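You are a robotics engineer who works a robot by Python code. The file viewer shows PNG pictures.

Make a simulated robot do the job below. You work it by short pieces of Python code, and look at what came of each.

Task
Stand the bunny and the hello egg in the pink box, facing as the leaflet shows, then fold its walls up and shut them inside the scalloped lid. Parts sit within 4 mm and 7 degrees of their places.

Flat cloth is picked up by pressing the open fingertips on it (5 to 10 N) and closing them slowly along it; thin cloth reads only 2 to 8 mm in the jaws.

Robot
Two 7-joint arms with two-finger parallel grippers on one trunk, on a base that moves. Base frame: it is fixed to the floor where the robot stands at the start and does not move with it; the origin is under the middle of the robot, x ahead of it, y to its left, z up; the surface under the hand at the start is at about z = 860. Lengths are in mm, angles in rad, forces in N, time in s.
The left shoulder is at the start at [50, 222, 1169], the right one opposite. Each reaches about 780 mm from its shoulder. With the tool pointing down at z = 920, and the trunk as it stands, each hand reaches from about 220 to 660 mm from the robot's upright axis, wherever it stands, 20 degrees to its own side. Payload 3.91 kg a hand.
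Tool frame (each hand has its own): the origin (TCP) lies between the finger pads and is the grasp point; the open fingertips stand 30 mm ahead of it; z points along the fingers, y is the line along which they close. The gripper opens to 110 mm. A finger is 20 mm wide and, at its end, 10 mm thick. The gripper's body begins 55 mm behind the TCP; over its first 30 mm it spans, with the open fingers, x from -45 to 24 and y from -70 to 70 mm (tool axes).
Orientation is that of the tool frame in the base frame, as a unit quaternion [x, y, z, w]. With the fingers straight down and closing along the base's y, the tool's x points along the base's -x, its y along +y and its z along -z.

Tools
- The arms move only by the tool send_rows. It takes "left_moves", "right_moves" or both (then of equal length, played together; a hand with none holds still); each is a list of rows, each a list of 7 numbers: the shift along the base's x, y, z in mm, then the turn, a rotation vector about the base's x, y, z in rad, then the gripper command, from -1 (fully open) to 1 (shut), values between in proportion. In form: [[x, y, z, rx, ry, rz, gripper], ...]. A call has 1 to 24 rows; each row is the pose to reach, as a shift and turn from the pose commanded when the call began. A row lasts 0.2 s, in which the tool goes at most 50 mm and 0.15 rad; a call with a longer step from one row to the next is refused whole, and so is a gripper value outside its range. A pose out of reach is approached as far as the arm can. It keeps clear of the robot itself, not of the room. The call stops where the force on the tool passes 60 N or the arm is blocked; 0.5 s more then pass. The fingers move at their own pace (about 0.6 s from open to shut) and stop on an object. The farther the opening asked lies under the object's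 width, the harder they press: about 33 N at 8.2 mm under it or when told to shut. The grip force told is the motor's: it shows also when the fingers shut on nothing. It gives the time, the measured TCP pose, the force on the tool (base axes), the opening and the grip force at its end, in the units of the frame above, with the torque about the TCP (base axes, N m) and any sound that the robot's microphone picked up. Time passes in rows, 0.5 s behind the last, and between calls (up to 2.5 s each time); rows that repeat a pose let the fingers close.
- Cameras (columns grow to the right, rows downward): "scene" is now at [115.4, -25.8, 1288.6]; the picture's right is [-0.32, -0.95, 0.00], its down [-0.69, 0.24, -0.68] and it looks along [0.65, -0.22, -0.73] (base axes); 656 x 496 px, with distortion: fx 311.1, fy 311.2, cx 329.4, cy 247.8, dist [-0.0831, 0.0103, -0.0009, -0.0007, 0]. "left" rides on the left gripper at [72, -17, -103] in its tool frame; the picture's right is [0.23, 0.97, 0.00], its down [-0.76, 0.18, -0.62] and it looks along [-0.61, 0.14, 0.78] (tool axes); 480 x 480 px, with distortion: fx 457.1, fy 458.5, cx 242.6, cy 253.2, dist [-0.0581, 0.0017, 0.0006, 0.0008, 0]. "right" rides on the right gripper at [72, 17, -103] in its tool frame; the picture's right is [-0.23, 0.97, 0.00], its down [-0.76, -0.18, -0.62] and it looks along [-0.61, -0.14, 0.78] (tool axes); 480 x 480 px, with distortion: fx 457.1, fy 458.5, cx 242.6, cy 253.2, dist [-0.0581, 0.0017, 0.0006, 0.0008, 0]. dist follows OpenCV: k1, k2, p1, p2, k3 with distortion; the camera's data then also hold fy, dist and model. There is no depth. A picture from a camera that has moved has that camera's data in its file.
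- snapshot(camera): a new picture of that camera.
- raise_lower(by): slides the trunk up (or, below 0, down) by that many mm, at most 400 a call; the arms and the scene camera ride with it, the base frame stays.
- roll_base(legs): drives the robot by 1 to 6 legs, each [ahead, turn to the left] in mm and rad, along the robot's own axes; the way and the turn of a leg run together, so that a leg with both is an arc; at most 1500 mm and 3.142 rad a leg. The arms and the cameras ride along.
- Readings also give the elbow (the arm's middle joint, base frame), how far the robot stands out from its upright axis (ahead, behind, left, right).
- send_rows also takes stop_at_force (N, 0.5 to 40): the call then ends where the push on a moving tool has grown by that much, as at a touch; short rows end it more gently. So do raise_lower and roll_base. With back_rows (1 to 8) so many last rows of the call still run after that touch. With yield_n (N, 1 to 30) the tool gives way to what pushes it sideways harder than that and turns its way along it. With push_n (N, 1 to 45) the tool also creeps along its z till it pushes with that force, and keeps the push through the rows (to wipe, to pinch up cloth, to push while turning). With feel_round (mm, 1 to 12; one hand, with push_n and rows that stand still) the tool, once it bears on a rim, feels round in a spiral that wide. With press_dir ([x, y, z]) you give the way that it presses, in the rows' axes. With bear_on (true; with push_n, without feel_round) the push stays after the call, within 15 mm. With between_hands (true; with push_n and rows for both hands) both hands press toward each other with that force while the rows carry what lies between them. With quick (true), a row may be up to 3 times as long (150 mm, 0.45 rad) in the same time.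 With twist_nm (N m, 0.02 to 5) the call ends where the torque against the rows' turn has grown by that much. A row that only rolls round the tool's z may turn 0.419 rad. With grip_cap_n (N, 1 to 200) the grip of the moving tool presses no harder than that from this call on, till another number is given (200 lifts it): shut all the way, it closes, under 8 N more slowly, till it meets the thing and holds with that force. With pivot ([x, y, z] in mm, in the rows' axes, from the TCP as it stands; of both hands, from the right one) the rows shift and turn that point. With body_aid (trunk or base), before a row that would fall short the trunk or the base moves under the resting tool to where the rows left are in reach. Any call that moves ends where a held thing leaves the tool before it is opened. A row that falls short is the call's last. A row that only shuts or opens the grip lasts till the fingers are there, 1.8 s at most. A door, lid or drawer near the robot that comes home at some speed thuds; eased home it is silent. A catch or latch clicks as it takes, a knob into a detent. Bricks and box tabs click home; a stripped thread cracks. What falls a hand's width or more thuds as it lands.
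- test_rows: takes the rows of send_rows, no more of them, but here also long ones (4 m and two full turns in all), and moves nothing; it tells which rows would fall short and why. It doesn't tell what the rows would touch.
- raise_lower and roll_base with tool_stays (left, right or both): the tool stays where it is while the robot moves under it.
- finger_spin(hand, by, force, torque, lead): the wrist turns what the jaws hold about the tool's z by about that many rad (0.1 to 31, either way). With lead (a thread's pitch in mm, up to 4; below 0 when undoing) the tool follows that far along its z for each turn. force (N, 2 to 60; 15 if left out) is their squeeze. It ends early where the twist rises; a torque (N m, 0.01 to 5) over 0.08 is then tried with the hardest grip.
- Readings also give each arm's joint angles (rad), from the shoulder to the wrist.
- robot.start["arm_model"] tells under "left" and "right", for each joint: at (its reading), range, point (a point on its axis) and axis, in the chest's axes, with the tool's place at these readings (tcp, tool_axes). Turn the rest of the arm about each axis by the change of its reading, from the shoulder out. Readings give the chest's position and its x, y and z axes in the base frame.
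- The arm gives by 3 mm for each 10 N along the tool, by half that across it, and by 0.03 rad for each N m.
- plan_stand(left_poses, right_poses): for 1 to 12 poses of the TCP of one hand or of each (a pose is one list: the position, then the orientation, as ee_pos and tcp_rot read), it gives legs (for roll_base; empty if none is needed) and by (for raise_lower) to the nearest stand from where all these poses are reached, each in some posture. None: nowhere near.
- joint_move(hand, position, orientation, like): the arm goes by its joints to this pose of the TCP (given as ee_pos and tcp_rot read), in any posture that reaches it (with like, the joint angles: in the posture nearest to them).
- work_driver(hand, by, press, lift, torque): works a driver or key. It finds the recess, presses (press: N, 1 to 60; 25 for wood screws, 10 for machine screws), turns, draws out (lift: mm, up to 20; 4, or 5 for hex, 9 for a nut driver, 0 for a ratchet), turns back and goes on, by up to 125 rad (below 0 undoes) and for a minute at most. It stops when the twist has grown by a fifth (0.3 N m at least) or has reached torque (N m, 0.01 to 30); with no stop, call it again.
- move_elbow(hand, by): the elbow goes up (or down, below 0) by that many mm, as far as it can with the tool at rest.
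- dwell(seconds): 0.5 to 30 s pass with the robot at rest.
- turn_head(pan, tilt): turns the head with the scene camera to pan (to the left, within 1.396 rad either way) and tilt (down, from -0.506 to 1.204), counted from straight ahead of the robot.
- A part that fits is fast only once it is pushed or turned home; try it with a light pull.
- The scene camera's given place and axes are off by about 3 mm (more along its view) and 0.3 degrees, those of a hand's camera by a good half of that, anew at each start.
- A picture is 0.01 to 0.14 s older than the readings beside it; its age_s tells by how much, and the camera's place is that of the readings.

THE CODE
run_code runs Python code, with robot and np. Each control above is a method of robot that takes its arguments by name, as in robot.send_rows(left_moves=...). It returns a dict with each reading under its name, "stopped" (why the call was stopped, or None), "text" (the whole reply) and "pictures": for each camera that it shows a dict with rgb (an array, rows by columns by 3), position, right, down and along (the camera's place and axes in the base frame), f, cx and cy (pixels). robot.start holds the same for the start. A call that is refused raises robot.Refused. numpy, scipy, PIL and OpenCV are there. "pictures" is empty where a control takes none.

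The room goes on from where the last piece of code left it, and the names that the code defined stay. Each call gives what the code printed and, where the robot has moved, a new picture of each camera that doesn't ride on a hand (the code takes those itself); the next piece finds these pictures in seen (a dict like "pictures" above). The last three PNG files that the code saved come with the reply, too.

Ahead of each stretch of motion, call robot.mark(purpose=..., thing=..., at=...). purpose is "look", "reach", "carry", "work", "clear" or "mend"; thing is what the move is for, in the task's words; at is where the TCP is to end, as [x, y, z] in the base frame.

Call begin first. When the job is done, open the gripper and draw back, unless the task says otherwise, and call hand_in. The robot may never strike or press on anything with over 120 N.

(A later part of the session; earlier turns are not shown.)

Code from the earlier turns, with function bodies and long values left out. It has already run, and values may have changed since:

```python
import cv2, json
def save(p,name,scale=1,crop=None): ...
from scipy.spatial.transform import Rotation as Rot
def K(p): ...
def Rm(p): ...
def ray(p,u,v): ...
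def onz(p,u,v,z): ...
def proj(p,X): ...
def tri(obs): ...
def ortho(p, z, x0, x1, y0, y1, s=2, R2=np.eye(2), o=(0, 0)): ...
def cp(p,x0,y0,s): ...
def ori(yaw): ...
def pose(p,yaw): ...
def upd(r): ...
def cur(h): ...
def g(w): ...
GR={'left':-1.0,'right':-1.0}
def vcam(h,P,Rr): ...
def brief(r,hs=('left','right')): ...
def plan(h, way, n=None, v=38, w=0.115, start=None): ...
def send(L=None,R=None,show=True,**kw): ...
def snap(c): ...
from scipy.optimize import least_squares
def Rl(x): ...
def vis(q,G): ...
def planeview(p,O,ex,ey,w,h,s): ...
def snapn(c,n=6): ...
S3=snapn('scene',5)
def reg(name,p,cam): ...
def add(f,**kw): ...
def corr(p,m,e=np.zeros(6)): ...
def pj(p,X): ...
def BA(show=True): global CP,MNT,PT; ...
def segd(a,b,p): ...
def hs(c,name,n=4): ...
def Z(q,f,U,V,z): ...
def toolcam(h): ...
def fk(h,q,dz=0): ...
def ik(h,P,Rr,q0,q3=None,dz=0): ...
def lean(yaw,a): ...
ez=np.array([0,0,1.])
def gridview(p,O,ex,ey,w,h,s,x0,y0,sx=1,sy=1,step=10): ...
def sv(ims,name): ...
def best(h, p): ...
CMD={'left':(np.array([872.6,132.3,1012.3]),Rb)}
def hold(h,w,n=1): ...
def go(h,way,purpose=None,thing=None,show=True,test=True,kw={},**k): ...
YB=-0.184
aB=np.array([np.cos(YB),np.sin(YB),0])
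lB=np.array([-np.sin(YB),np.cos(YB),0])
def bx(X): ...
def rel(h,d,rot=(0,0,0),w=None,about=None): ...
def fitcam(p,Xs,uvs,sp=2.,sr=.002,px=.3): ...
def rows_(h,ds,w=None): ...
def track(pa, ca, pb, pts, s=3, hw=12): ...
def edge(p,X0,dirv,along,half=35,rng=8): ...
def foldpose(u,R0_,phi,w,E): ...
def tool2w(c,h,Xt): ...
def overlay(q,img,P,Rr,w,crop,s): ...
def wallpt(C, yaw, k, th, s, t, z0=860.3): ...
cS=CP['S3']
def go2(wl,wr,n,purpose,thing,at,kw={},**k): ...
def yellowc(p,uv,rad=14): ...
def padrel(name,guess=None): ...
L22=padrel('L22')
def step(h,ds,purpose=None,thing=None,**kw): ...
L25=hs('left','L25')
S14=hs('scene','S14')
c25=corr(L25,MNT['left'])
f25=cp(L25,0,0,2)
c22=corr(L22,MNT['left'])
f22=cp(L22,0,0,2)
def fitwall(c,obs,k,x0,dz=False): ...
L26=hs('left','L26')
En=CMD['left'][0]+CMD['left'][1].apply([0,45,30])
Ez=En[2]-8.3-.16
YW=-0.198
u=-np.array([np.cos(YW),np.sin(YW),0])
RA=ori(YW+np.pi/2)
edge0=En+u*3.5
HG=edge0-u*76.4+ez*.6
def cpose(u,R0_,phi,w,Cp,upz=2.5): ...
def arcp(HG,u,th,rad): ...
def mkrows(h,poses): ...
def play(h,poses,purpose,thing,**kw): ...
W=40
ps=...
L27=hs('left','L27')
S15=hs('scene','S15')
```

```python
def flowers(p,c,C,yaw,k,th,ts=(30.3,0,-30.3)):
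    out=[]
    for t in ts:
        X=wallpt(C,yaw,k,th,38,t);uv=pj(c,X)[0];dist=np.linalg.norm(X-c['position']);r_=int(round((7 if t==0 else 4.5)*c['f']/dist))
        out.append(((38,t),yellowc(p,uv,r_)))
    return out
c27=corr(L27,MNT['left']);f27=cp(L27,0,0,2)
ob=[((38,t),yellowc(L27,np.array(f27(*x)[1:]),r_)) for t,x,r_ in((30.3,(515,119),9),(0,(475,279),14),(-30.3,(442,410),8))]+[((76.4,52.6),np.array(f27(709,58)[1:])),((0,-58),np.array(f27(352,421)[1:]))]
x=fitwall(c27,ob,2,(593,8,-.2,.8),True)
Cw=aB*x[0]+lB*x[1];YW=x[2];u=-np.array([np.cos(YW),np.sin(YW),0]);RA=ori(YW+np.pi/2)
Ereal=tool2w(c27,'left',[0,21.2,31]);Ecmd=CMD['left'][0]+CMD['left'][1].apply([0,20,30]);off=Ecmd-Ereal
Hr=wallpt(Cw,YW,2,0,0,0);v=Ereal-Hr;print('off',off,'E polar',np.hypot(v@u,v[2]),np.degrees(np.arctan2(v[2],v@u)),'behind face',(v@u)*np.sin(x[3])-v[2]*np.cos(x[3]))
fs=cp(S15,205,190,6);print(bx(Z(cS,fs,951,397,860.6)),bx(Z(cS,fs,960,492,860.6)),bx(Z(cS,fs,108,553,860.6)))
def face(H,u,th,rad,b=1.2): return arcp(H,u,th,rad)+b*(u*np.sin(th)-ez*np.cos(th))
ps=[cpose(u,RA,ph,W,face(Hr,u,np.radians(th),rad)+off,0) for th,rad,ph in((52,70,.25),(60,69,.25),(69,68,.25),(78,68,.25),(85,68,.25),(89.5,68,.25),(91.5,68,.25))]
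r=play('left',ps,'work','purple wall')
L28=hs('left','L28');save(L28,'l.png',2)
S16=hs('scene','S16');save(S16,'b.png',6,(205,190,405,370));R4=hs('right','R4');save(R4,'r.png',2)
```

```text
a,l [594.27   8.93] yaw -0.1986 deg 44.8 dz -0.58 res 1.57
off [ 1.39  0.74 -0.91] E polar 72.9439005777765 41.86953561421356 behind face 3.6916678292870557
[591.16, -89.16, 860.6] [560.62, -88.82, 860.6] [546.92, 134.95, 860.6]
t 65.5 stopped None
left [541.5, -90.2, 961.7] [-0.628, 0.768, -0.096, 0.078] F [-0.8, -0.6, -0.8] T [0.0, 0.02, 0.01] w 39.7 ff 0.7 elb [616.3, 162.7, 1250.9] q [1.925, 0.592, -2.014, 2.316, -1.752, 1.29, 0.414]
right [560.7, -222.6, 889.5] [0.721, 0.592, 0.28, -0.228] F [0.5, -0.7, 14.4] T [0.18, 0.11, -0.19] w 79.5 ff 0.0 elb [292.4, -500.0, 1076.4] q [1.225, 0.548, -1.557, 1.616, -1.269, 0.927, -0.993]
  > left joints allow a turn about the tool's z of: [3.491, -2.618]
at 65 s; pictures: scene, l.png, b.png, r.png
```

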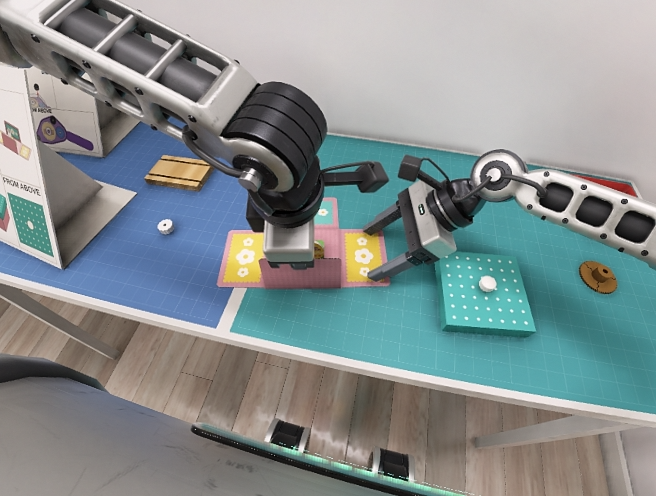

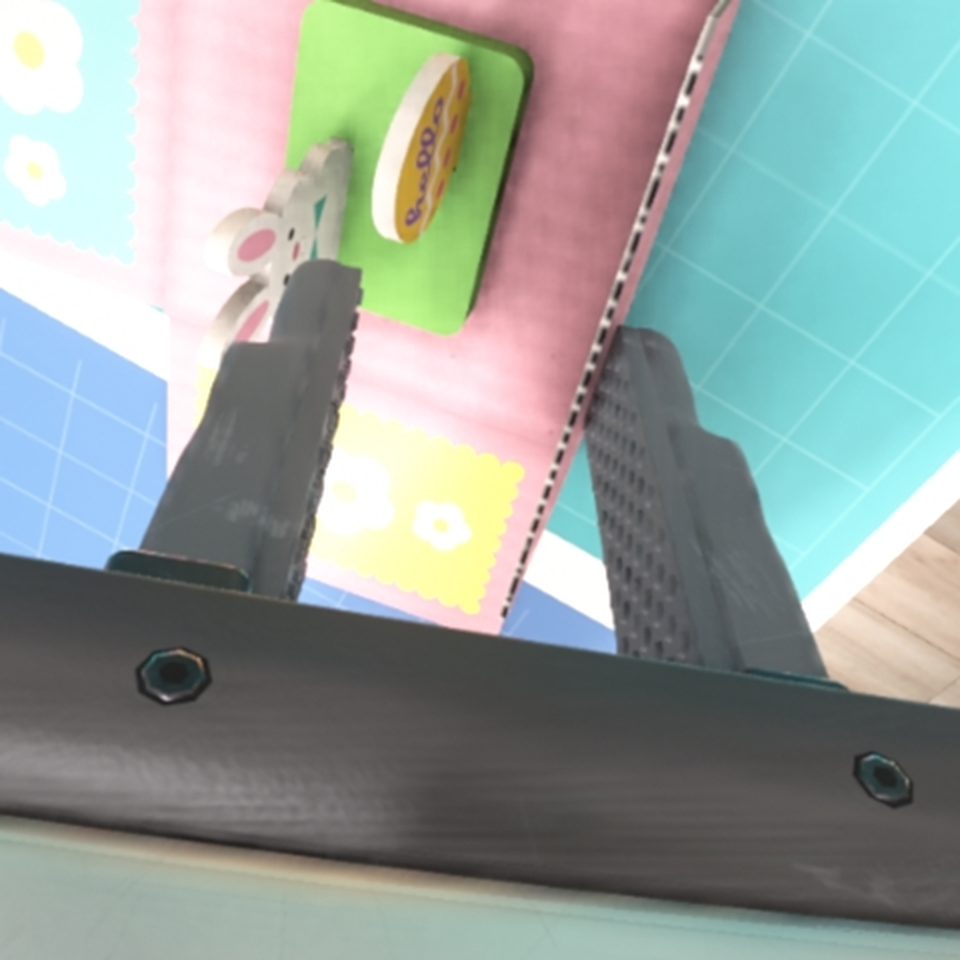

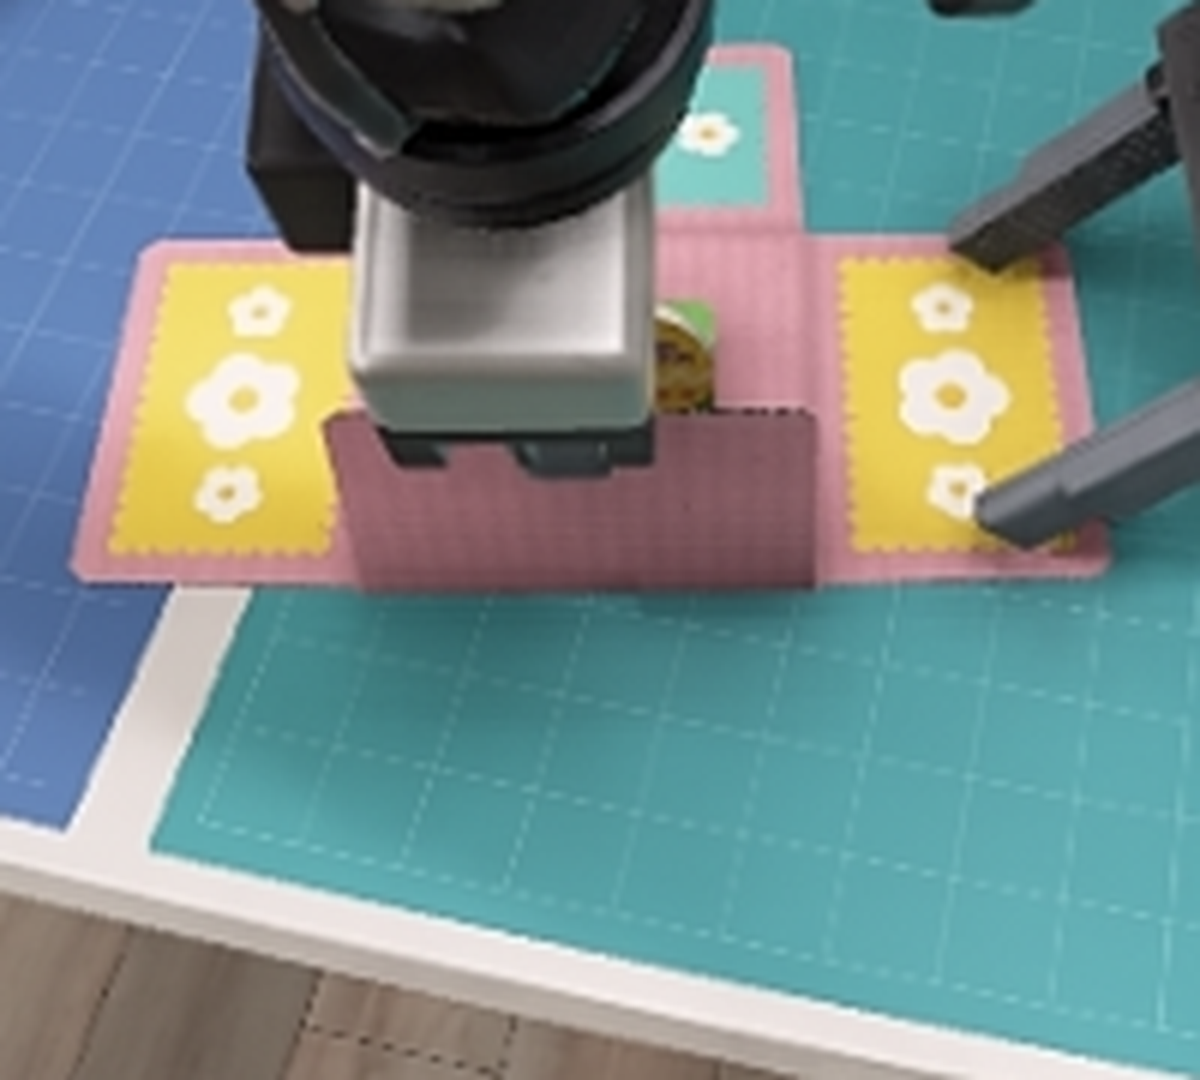

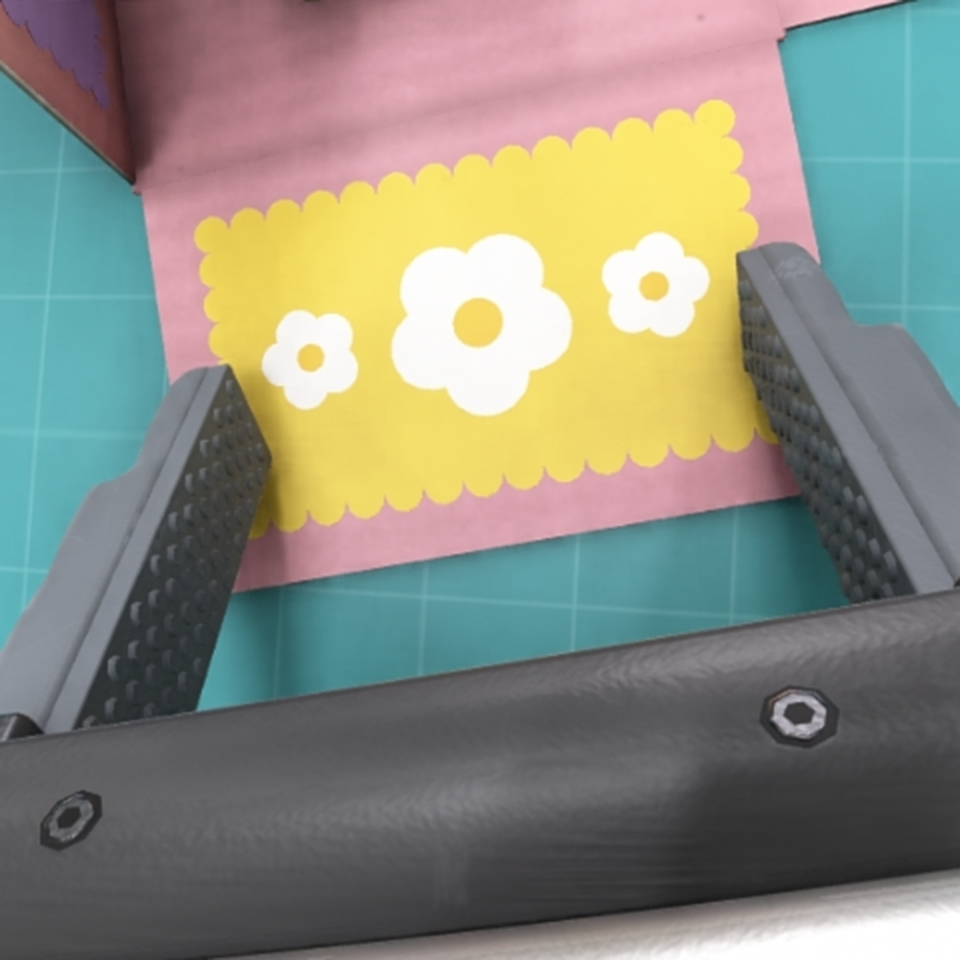

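```python
def boxfit(p,c,items,C,yaw):
    ob=[(k,*o) for k,ts in items for o in flowers(p,c,C,yaw,k,0,ts)]
    s=least_squares(lambda x:np.concatenate([pj(c,wallpt(x[:2],x[2],k,0,*st,860.5))[0]-uv for k,st,uv in ob]),[C[0],C[1],yaw])
    Cn=np.array([*s.x[:2],0]);print('box',bx(Cn),round(s.x[2],4),'res',abs(s.fun).max().round(2));return Cn,s.x[2]
A3=(30.3,0,-30.3)
boxfit(S3,cS,[(0,A3),(1,A3),(2,A3),(3,A3)][:1]+[(2,A3)],aB*586+lB*9,YB)
fs=cp(S16,205,190,6)
def boxfit2(c,f_,items,C,yaw):
    s=least_squares(lambda x:np.concatenate([pj(c,wallpt(x[:2],x[2],k,0,38,t,860.5))[0]-f_(*uv)[1:] for k,t,uv in items]),[C[0],C[1],yaw])
    Cn=np.array([*s.x[:2],0]);print('box',bx(Cn),round(s.x[2],4),'res',abs(s.fun).max().round(2));return Cn,s.x[2]
Cw,YW=boxfit2(cS,fs,[(1,0,(244,399)),(1,30.3,(227,493)),(1,-30.3,(259,312)),(3,0,(950,397)),(3,30.3,(942,308)),(3,-30.3,(959,490)),(0,-30.3,(708,134))],Cw,YW)
f28=cp(L28,0,0,2)
c28=fitcam(L28,[wallpt(Cw,YW,k,0,38,t,860.5) for k,t in((0,0),(0,30.3),(1,0),(1,30.3))],[f28(*x)[1:] for x in((29,49),(35,171),(345,490),(441,526))],sp=1.2)
def bl(X): 
    v=np.array(X)-Cw;return np.round([v[0]*np.cos(YW)+v[1]*np.sin(YW),-v[0]*np.sin(YW)+v[1]*np.cos(YW),v[2]],1).tolist()
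for z in(935,936.5,938): print(z,[bl(Z(c28,f28,*x,z)) for x in((711,18),(503,615))],[bl(Z(cS,fs,*x,z)) for x in((337,411),(805,410))])
print('bottom',[bl(Z(cS,fs,*x,860)) for x in((361,591),(814,589))],'E',bl(tool2w(c28,'left',[0,21.2,31])))
```

```text
box [586.15, 9.09, 0.0] -0.1823 res 0.19
box [593.21, 8.23, 0.0] -0.2015 res 0.14
fit [ 0.55  0.1  -0.28 -0.01  0.16 -0.79] max px 0.5022251843637662
935 [[-55.2, -56.2, 935.0], [-55.3, 52.5, 935.0]] [[-54.1, 51.9, 935.0], [-54.4, -53.5, 935.0]]
936.5 [[-55.2, -56.4, 936.5], [-55.3, 51.1, 936.5]] [[-55.1, 51.6, 936.5], [-55.4, -53.5, 936.5]]
938 [[-55.2, -56.6, 938.0], [-55.3, 49.7, 938.0]] [[-56.2, 51.2, 938.0], [-56.4, -53.4, 938.0]]
bottom [[-59.4, 58.3, 860.0], [-59.3, -58.0, 860.0]] E [-56.9, 0.2, 927.8]
at 65 s; pictures: none, as the robot has not moved
```

```python
P,Rr=CMD['left'];up_=u.copy()
u=np.array([np.cos(YW),np.sin(YW),0]);RA=ori(YW+np.pi/2)
Eh=Cw+u*(135.6+3.5)+ez*864.5
Ph,Rh,_=cpose(u,RA,.016,90,Eh,0)
r=go('left',[(P+up_*4+ez*16,Rr,40),(P+ez*36+u*14,Rot.from_rotvec(.18*np.cross(ez,up_))*RA,44),(Ph+ez*98-u*25,Rh,70),(Ph+ez*55+u*2,Rh,88),(Ph,Rh,90)],'reach','teal wall',v=22)
L29=hs('left','L29');save(L29,'l.png',2)
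S17=hs('scene','S17');save(S17,'b.png',6,(205,190,405,370));R5=hs('right','R5')
sv([cv2.resize(x['rgb'][:110,:110],None,fx=6,fy=6,interpolation=cv2.INTER_CUBIC) for x in(R4,R5)],'r.png')
def padgap(h,p,k,sgn):
    c=corr(p,MNT[h]);ob=flowers(p,c,Cw,YW,k,0);c=fitcam(p,[wallpt(Cw,YW,k,0,*st,860.4) for st,_ in ob],[uv for _,uv in ob])
    w_=(1-GR[h])*55;E=tool2w(c,h,[0,YOFF[h]+sgn*(w_/2+.95),30]);I=tool2w(c,h,[0,-sgn*w_/2,30]);an=YW+k*np.pi/2;uu=np.array([np.cos(an),np.sin(an),0])
    v=E-wallpt(Cw,YW,k,0,76.5,0);out=(v@uu,v@np.cross(ez,uu),E[2]-861.05,(I[2]-E[2])/w_);print('gap %.2f side %.2f height %.2f tilt %.4f'%out);return out
YOFF={'left':.55,'right':0}
gp=padgap('left',L29,0,-1)
```

```text
t 68.5 stopped None
left [675.6, -120.3, 897.2] [-0.633, 0.774, 0.007, -0.008] F [-0.3, -0.1, -0.1] T [-0.01, -0.01, 0.0] w 88.1 ff 0.0 elb [626.0, 141.8, 1191.6] q [1.688, 0.553, -2.011, 1.585, -1.449, 1.197, -0.328]
  > left joints allow a turn about the tool's z of: [2.618, -3.491]
cmd [ 677.37 -119.37  895.22] rows 13
fit [-0.73  0.07 -0.56 -0.02 -0.   -0.18] max px 0.08366618836549833
gap 3.85 side -3.24 height 6.68 tilt 0.0202
at 69 s; pictures: scene, l.png, b.png, r.png
```

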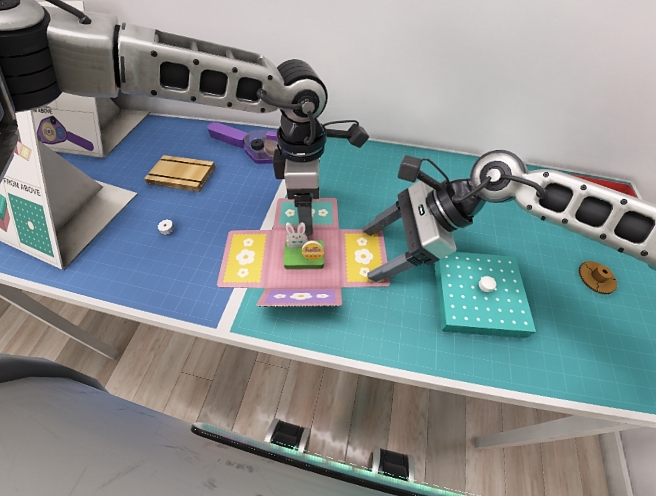

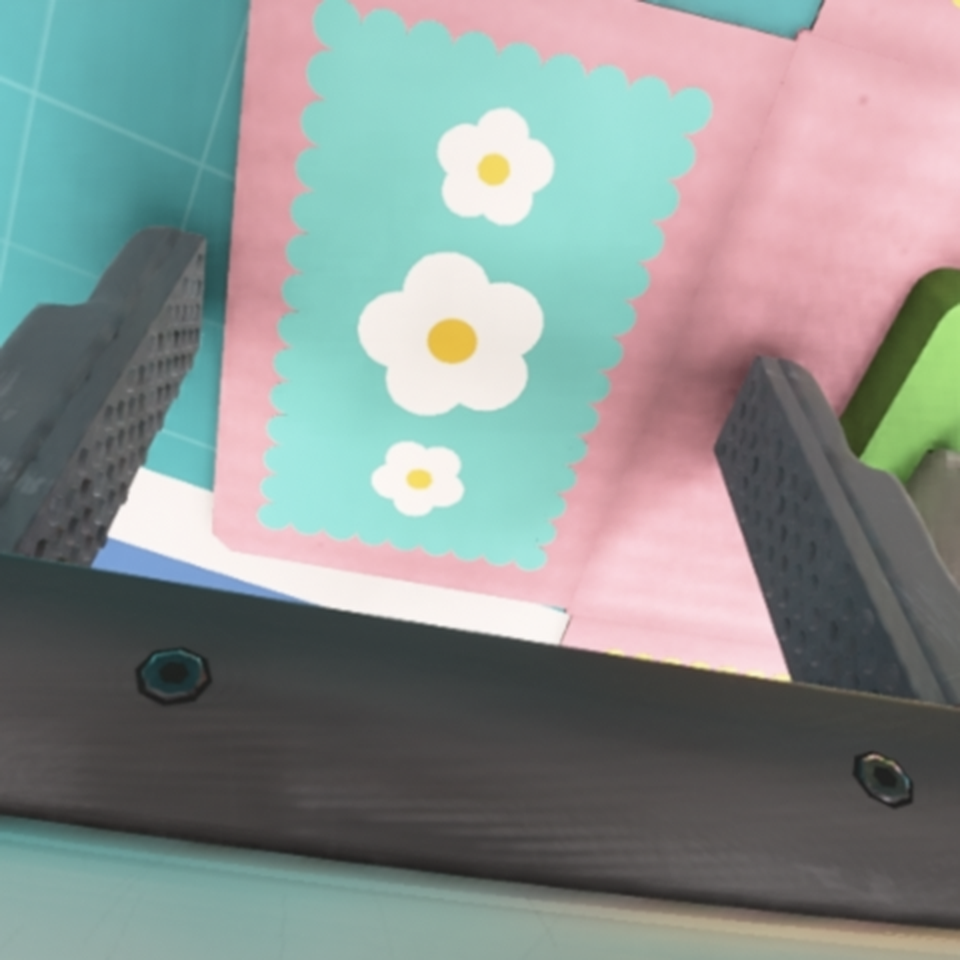

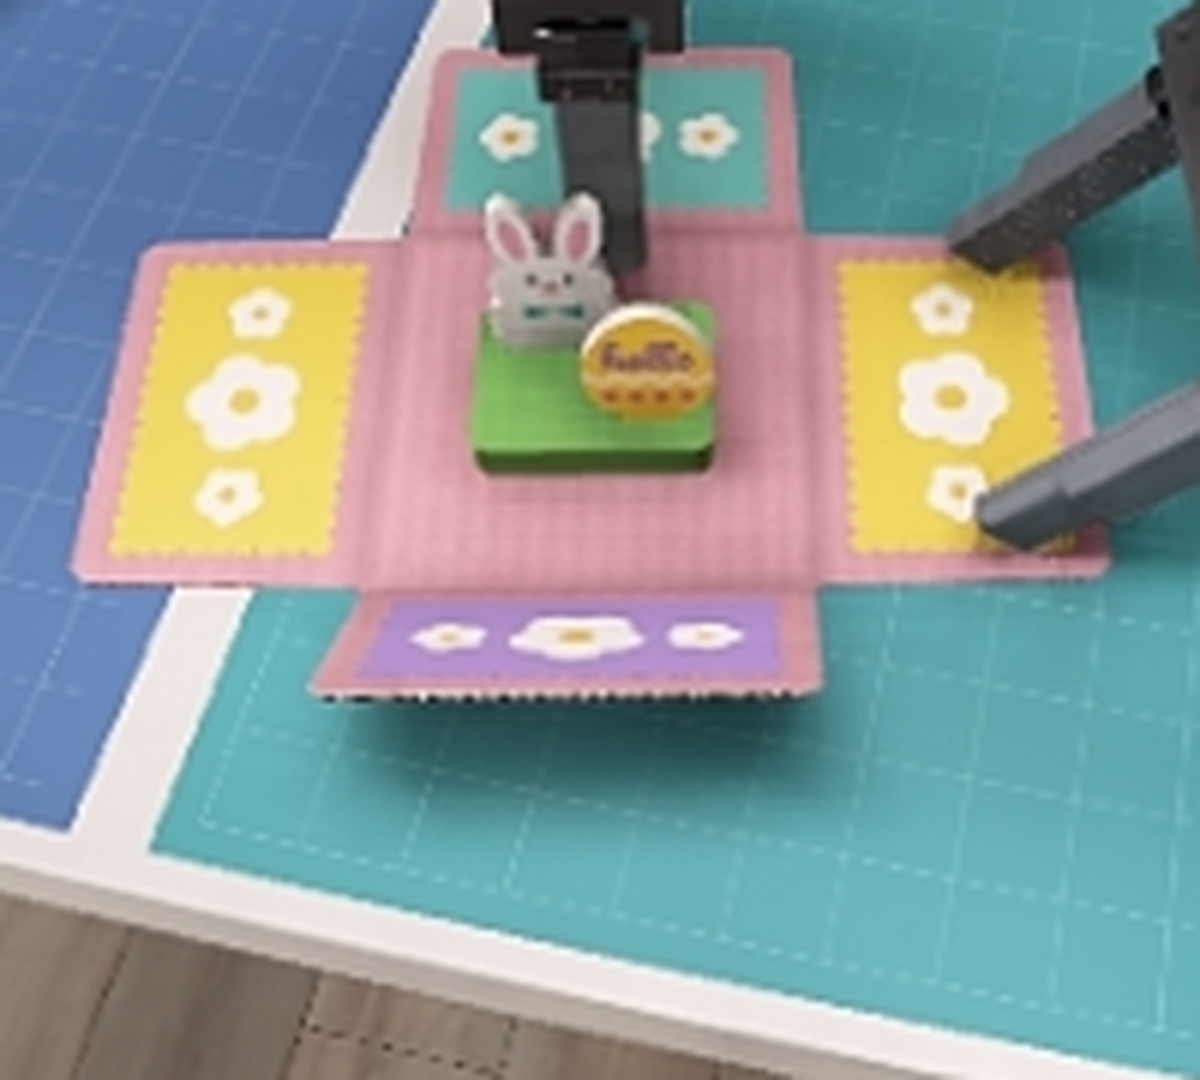

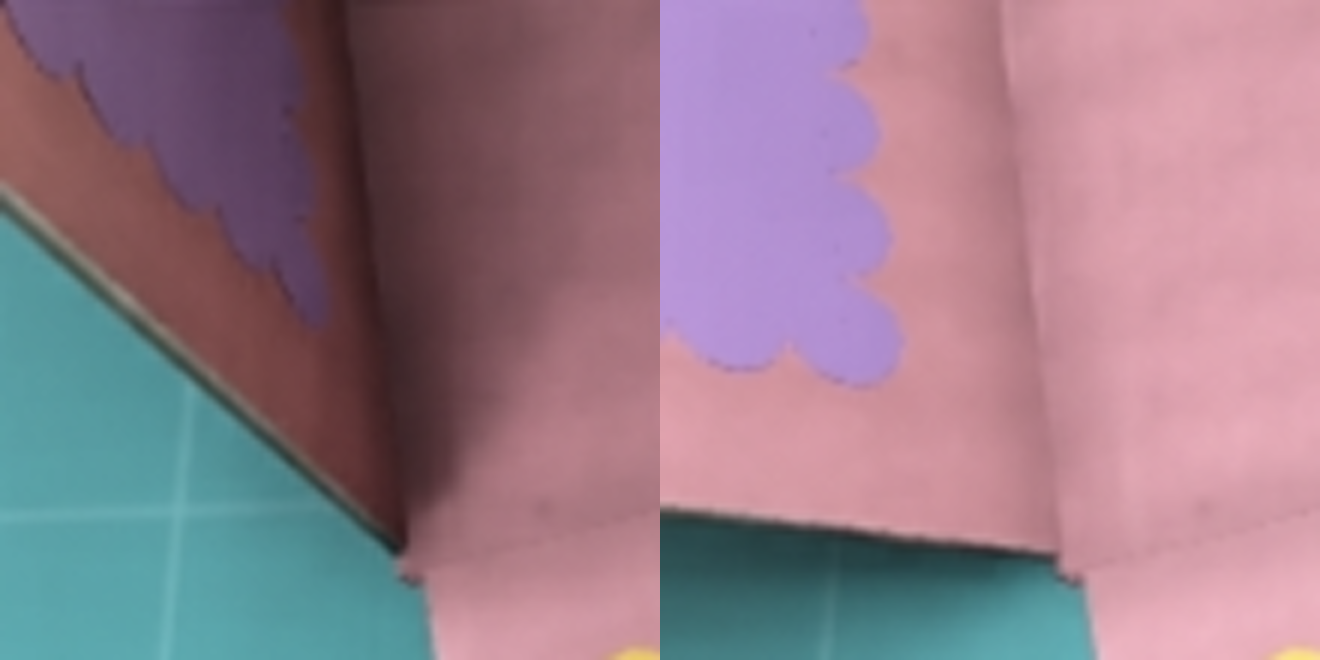

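```python
def wallang(p,c,k,lo=0,hi=125):
    # angle whose outline best matches picture edges
    im=cv2.cvtColor(np.asarray(p['rgb']).astype(np.uint8),cv2.COLOR_RGB2LAB).astype(np.float32);im=cv2.GaussianBlur(im,(0,0),.6)
    G_=np.sqrt((cv2.Sobel(im,cv2.CV_32F,1,0)**2+cv2.Sobel(im,cv2.CV_32F,0,1)**2).sum(2))
    st=[(76.3,t) for t in np.linspace(-50,50,30)]+[(s,sg*(58-2*s/73)) for s in np.linspace(15,70,12) for sg in(1,-1)]
    ths=np.arange(lo,hi,.25);sc=[]
    for th in ths:
        uv=pj(c,np.array([wallpt(Cw,YW,k,np.radians(th),s,t) for s,t in st])).astype(np.float32)
        sc.append(np.sqrt(cv2.remap(G_,uv[None,:,0],uv[None,:,1],cv2.INTER_LINEAR)).mean())
    return ths[int(np.argmax(sc))]
print(wallang(S15,cS,2,20,60),wallang(S16,cS,2,80,110),wallang(S17,cS,2,5,56))
for i in range(3):
    S=snapn('scene',2);print(wallang(S,cS,2,5,56))
    r=upd(robot.dwell(seconds=1.5));print(r['t'])
S=snapn('scene',2);print(wallang(S,cS,2,5,56));brief(r)
```

```text
44.5 89.25 43.75
43.75
70.0
43.75
71.5
43.75
73.0
43.75
t 73.0 stopped None
left [676.3, -120.6, 896.9] [-0.633, 0.774, 0.007, -0.007] F [-0.1, 0.7, -0.3] T [0.0, 0.0, 0.06] w 88.1 ff 0.0 elb [628.1, 143.7, 1189.8] q [1.686, 0.553, -2.011, 1.583, -1.449, 1.197, -0.33]
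right [560.7, -222.5, 889.5] [0.72, 0.593, 0.279, -0.228] F [1.0, -0.8, 13.7] T [0.17, 0.18, -0.1] w 79.9 ff 0.1 elb [293.2, -498.1, 1080.7] q [1.223, 0.548, -1.557, 1.614, -1.269, 0.927, -0.997]
at 73 s; pictures: scene
```

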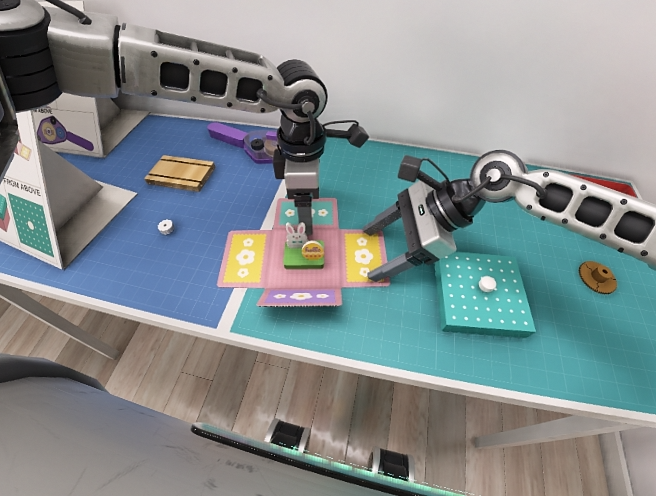

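```python
hz=gp[2];gap=2.9
EL=CMD['left'][0]-ez*hz-u*gap     # commanded TCP with the pad at the edge, on the mat
ds=[-ez*hz*.5,-ez*(hz-.3),-ez*(hz+1.1)-u*.8,-ez*(hz+1.1)-u*3,-ez*(hz+.9)-u*(gap+2),-ez*(hz+.5)-u*(gap+3.2),-ez*(hz-1.5)-u*(gap+3.5),-ez*(hz-5)-u*(gap+3.8),-ez*(hz-10)-u*(gap+4.3)]
r=step('left',ds,'work','teal wall')
L30=hs('left','L30');save(L30,'l.png',2);save(L30,'a.png',7,(50,80,190,250))
def wallfit(h,p,k,th0=0.03):
    c=corr(p,MNT[h]);ob=flowers(p,c,Cw,YW,k,th0)
    s=least_squares(lambda x:np.concatenate([pj(c,wallpt(x[:2],x[2],k,x[3],*st,860.4))[0]-uv for st,uv in ob]),[Cw[0],Cw[1],YW,th0])
    print('wall: box',bx(np.array([*s.x[:2],0])),round(s.x[2],4),'deg',round(np.degrees(s.x[3]),1),'res',abs(s.fun).max().round(2));return s.x
wallfit('left',L29,0);wallfit('left',L30,0)
```

```text
t 75.1 stopped None
left [669.4, -116.4, 899.1] [-0.633, 0.774, 0.004, -0.005] F [-0.1, 0.0, 0.4] T [0.02, -0.02, 0.03] w 90.9 ff 0.1 elb [625.7, 147.2, 1194.0] q [1.696, 0.569, -2.011, 1.625, -1.464, 1.196, -0.302]
right [560.6, -222.4, 889.5] [0.719, 0.593, 0.279, -0.229] F [1.7, -0.4, 14.1] T [0.21, 0.15, -0.04] w 79.9 ff 0.1 elb [295.9, -497.4, 1081.9] q [1.223, 0.546, -1.557, 1.614, -1.267, 0.929, -1.0]
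  > left joints allow a turn about the tool's z of: [2.618, -3.316]
wall: box [591.63, 8.6, 0.0] -0.2023 deg -1.5 res 0.07
wall: box [590.81, 8.56, 0.0] -0.2004 deg 0.1 res 0.06
at 75 s; pictures: scene, l.png, a.png
```

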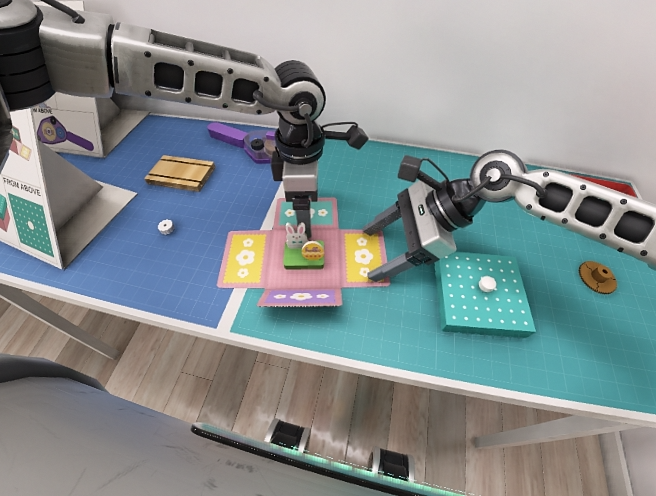

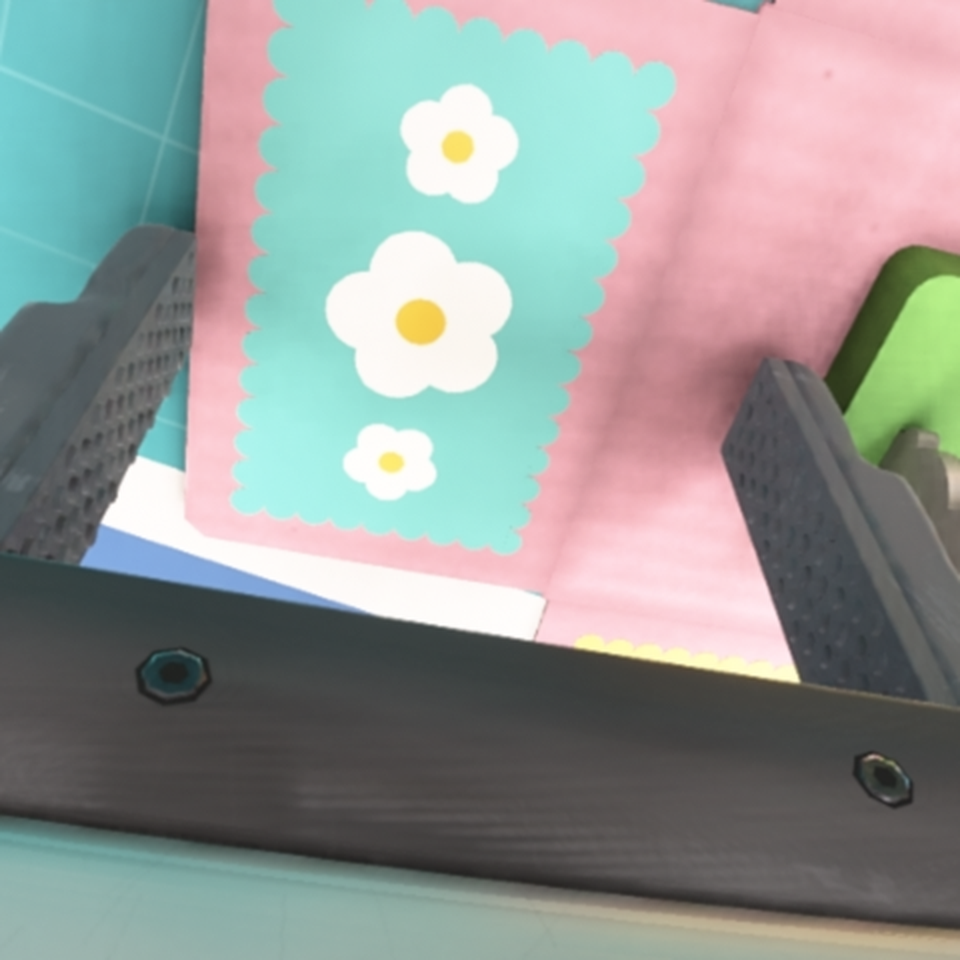

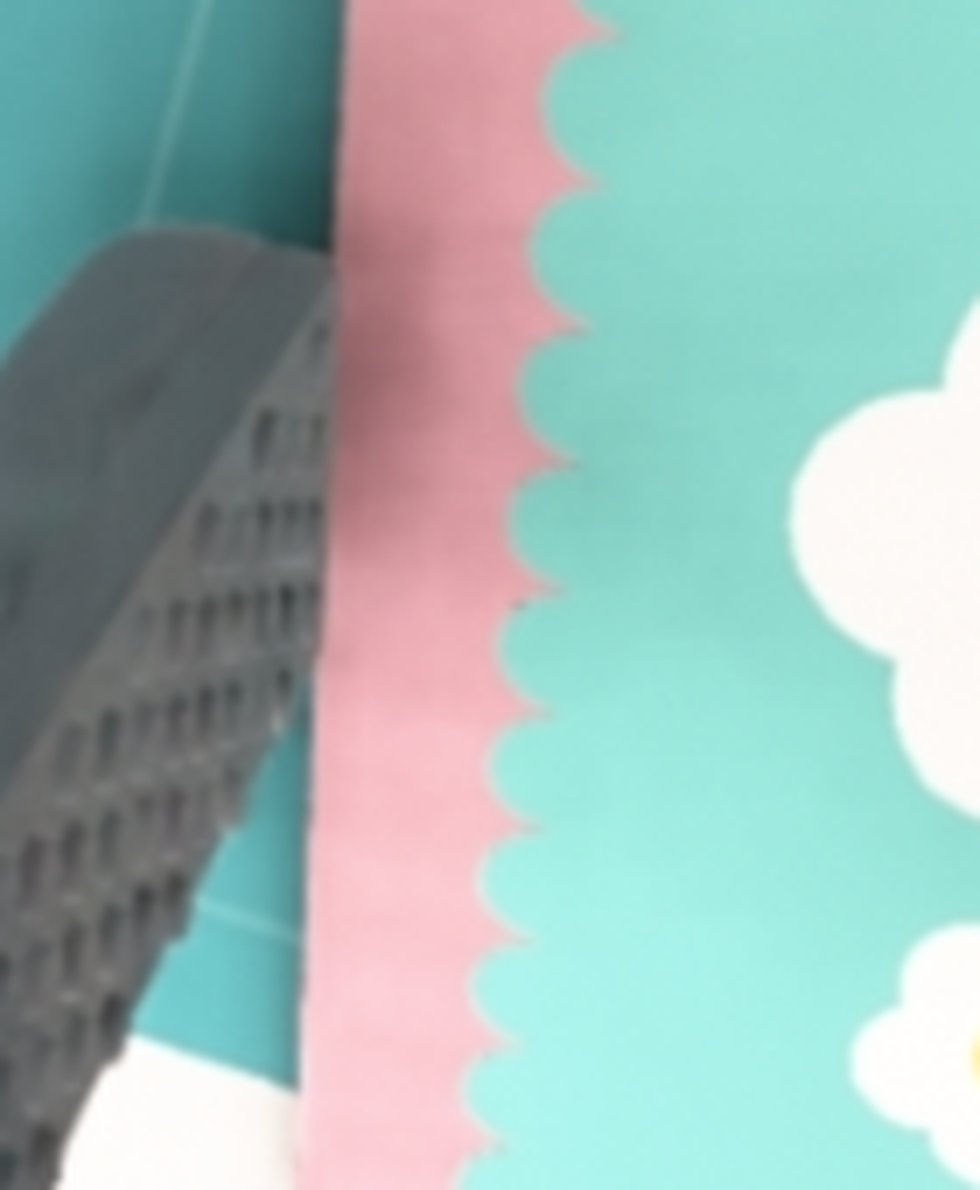

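```python
def relang(pa,pb,k,floor_px,wall_px,h='left'):
    ca=corr(pa,MNT[h]);ob=flowers(pa,ca,Cw,YW,k,0);ca=fitcam(pa,[wallpt(Cw,YW,k,0,*st,860.4) for st,_ in ob],[uv for _,uv in ob],sp=4)
    Fp=[onz(ca,x/2-.25,y/2-.25,z) for x,y,z in floor_px];Wp=[onz(ca,x/2-.25,y/2-.25,860.4) for x,y in wall_px]
    tr=track(pa,ca,pb,Fp+Wp,hw=5,s=4);print([round(t[1],2) for t in tr])
    an=YW+k*np.pi/2;uu=np.array([np.cos(an),np.sin(an),0]);H=wallpt(Cw,YW,k,0,0,0,860.4);E=np.array([4]*3+[.01]*3)
    wts=np.array([t[1]>.85 for t in tr])[:,None]
    def f(x):
        Xs=Fp+[H+Rot.from_rotvec(x[6]*np.cross(uu,ez)).apply(p-H) for p in Wp]
        return np.r_[x[:6],(wts*(pj(corr(pb,MNT[h],x[:6]*E),np.array(Xs))-np.array([t[0] for t in tr]))/.3).ravel()]
    s=least_squares(f,np.zeros(7),loss='soft_l1');cb=corr(pb,MNT[h],s.x[:6]*E)
    print('deg',np.degrees(s.x[6]).round(2),'res',(abs(s.fun[6:]).max()*.3).round(2));return s.x[6],cb
th,cb=relang(L29,L30,0,[(863,99,860.3),(567,610,860.3),(700,662,860.4),(930,272,861),(925,455,872.7)],[(494,170),(452,341),(419,479),(700,100),(535,562),(268,520),(222,540),(302,215),(280,370)])
E=tool2w(cb,'left',[0,.55-46.4,30]);v=E-wallpt(Cw,YW,0,0,76.5,0);print('pad out',v@u,'height',E[2]-861.05,'edge h',76*np.sin(th))
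```

```text
fit [-0.37  0.04 -0.29  0.    0.08 -0.15] max px 0.07842271819652069
[0.87, 0.97, 0.99, 0.83, 0.93, 1.0, 1.0, 1.0, 1.0, 1.0, 1.0, 1.0, 0.99, 0.99]
deg 1.18 res 4.81
pad out -1.735417005821031 height 9.62451500579607 edge h 1.5597823082962161
at 75 s; pictures: none, as the robot has not moved
```

```python
En=CMD['left'][0]+CMD['left'][1].apply([0,-45,30])
edge0=En+u*1.75;edge0[2]=En[2]-9.8
HG=edge0-u*76.4+ez*.6;W=44
ps=[cpose(u,RA,.04,62,edge0+u*.5+ez*9.5,0),cpose(u,RA,.055,W,edge0+u*3+ez*8,0),cpose(u,RA,.055,W,edge0+u*3+ez*4,0),cpose(u,RA,.055,W,edge0+u*2+ez*.6,0),cpose(u,RA,.055,W,edge0-u*.7+ez*.1,0),cpose(u,RA,.07,W,edge0-u*2.8+ez*.5,0)]
for th,ph in((3,.13),(6.5,.2),(12,.27),(19,.33),(28,.35),(37,.35)): ps.append(cpose(u,RA,ph,W,arcp(HG,u,np.radians(th),73.2),2))
HG2=HG-u*1+ez*.6
for th,rad in((46,71),(56,70),(66,69),(76,69),(85,69),(90,69)): ps.append(cpose(u,RA,.35,W,face(HG2,u,np.radians(th),rad),0))
r=play('left',ps,'work','teal wall')
L31=hs('left','L31');save(L31,'l.png',2)
S18=hs('scene','S18');save(S18,'b.png',6,(205,170,405,330))
```

```text
t 79.1 stopped None
left [629.6, -108.5, 964.4] [-0.624, 0.762, 0.133, -0.111] F [1.1, 0.1, -1.9] T [0.01, -0.03, 0.01] w 44.3 ff 0.6 elb [628.1, 153.8, 1205.0] q [1.733, 0.585, -1.89, 1.562, -1.103, 1.478, -0.422]
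right [560.1, -222.0, 889.4] [0.718, 0.595, 0.279, -0.229] F [-1.2, -0.1, 14.8] T [0.22, 0.18, 0.07] w 79.9 ff 0.1 elb [295.9, -497.4, 1081.9] q [1.222, 0.546, -1.557, 1.613, -1.265, 0.932, -1.005]
  > left joints allow a turn about the tool's z of: [2.618, -3.665]
at 79 s; pictures: scene, l.png, b.png
```

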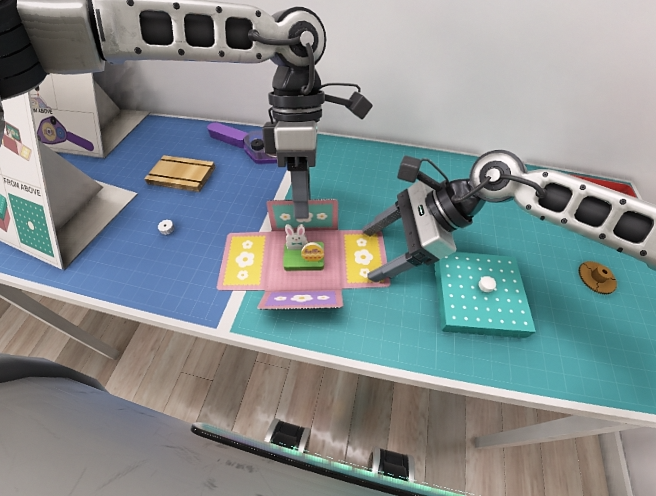

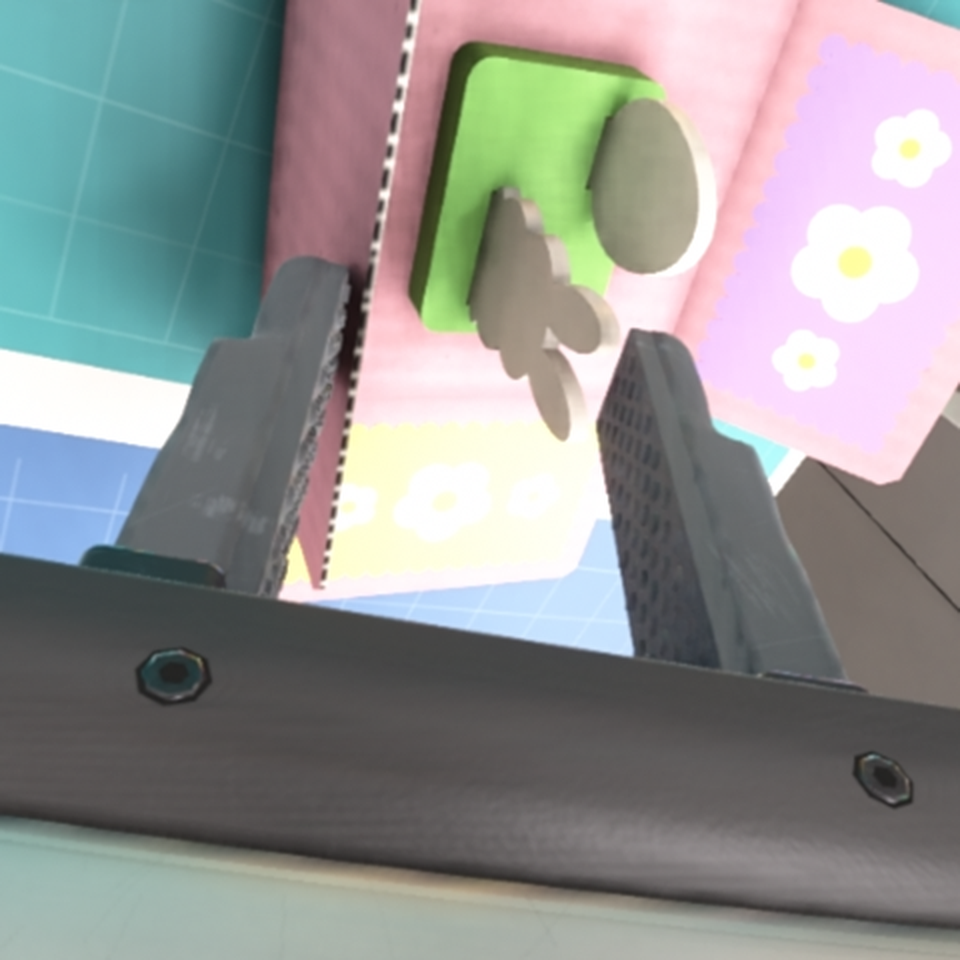

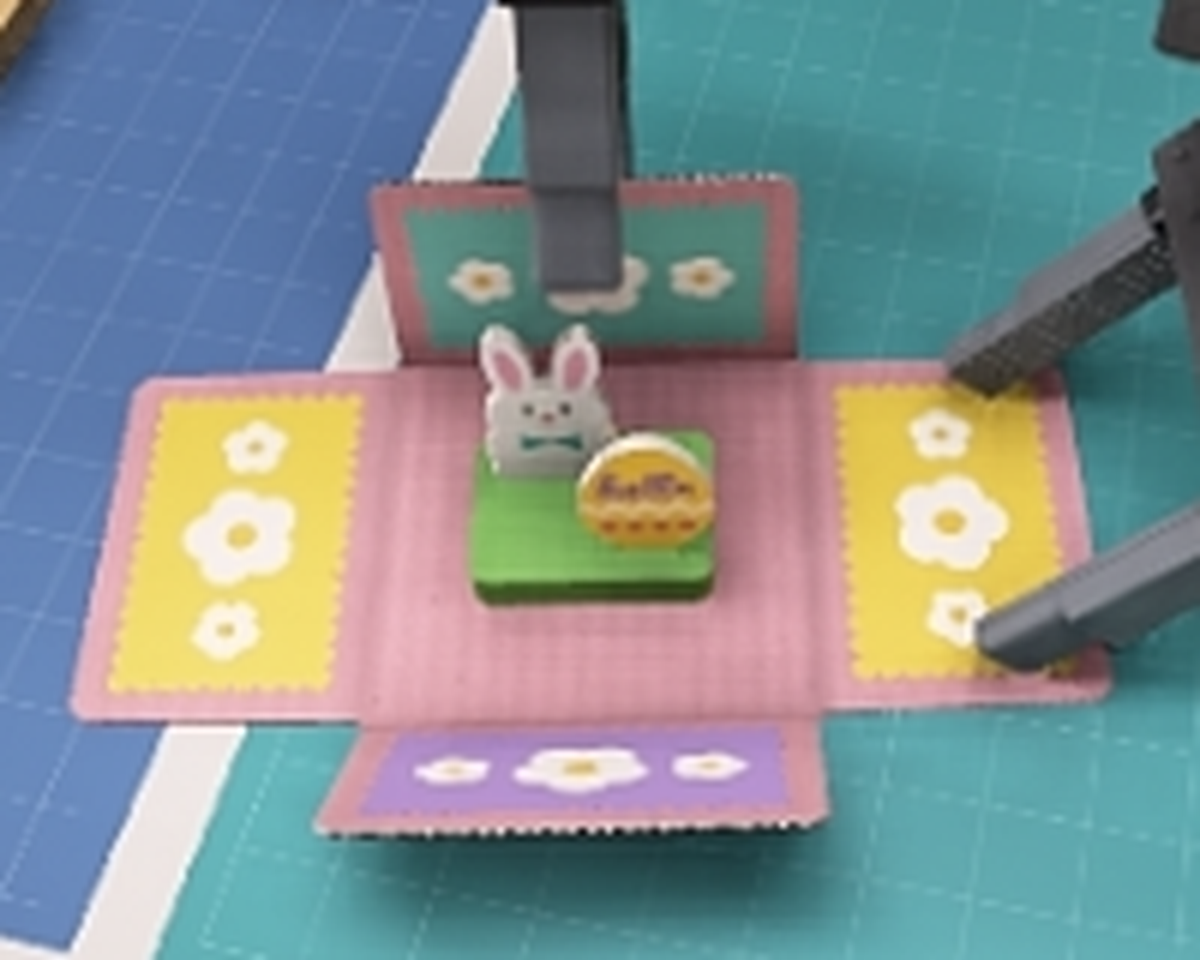

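```python
fs=cp(S18,205,170,6)
Cw,YW=boxfit2(cS,fs,[(1,0,(241,536)),(1,30.3,(226,630)),(1,-30.3,(255,447)),(3,0,(949,523)),(3,30.3,(939,433)),(3,-30.3,(959,615))],Cw,YW)
u=np.array([np.cos(YW),np.sin(YW),0]);RA=ori(YW+np.pi/2)
print('teal',wallang(S18,cS,0,60,110),'purple',wallang(S18,cS,2,5,56))
f31=cp(L31,0,0,2)
c31=fitcam(L31,[wallpt(Cw,YW,2,np.radians(44),38,t) for t in A3]+[wallpt(Cw,YW,1,0,38,0)],[f31(*x)[1:] for x in((909,148),(854,262),(806,361),(445,500))],sp=1.2)
Er=tool2w(c31,'left',[0,.55-22.9,31]);Ecmd=CMD['left'][0]+CMD['left'][1].apply([0,-22,30]);off=Ecmd-Er
print('E',bl(Er),'inner',bl(tool2w(c31,'left',[0,23,31])),'off',off,'top',bl(Z(c31,f31,380,215,936.5)))
Hr=wallpt(Cw,YW,0,0,0,0)
ps=[cpose(u,RA,ph,W,face(Hr,u,np.radians(th),69)+off,0) for th,ph in((93,.37),(97,.39),(101,.41),(105,.43),(109,.45),(113,.46),(117,.47),(120,.48))]
r=play('left',ps,'work','teal wall',stop_at_force=4)
L32=hs('left','L32');save(L32,'l.png',2)
S19=hs('scene','S19');save(S19,'b.png',6,(205,170,405,330));print('teal',wallang(S19,cS,0,80,135))
for i in range(3):
    r=upd(robot.dwell(seconds=1.0));print(r['t'],r['left_wrist_force'],r['left_torque'],r['left_finger_force'])
```

```text
box [589.67, 8.53, 0.0] -0.1832 res 0.25
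teal 91.25 purple 44.25
fit [ 0.6  -0.63 -1.31  0.36  0.25 -0.06] max px 0.12940415305800457
E [61.2, -2.7, 929.9] inner [18.6, -2.1, 945.4] off [ 0.04  1.37 -1.72] top [59.2, -23.6, 936.5]
t 81.1 stopped None
left [599.6, -101.1, 956.7] [-0.623, 0.746, 0.182, -0.153] F [-0.5, -0.5, 0.0] T [0.0, -0.05, -0.02] w 44.3 ff 0.1 elb [625.6, 158.1, 1192.5] q [1.688, 0.602, -1.88, 1.597, -1.026, 1.497, -0.396]
right [560.1, -222.0, 889.4] [0.718, 0.595, 0.279, -0.229] F [0.0, -0.6, 14.5] T [0.22, 0.17, 0.11] w 79.9 ff 0.0 elb [295.9, -497.4, 1081.9] q [1.222, 0.546, -1.557, 1.613, -1.265, 0.932, -1.005]
  > left joints allow a turn about the tool's z of: [2.618, -3.665]
teal 122.0
82.1 [0.5, -0.5, -0.4] [0.02, 0.0, -0.01] 0.3
83.1 [0.4, 0.0, -0.4] [-0.01, -0.01, 0.0] 0.1
84.1 [0.9, 1.7, 0.5] [0.0, -0.02, -0.02] 0.5
at 84 s; pictures: scene, l.png, b.png
```

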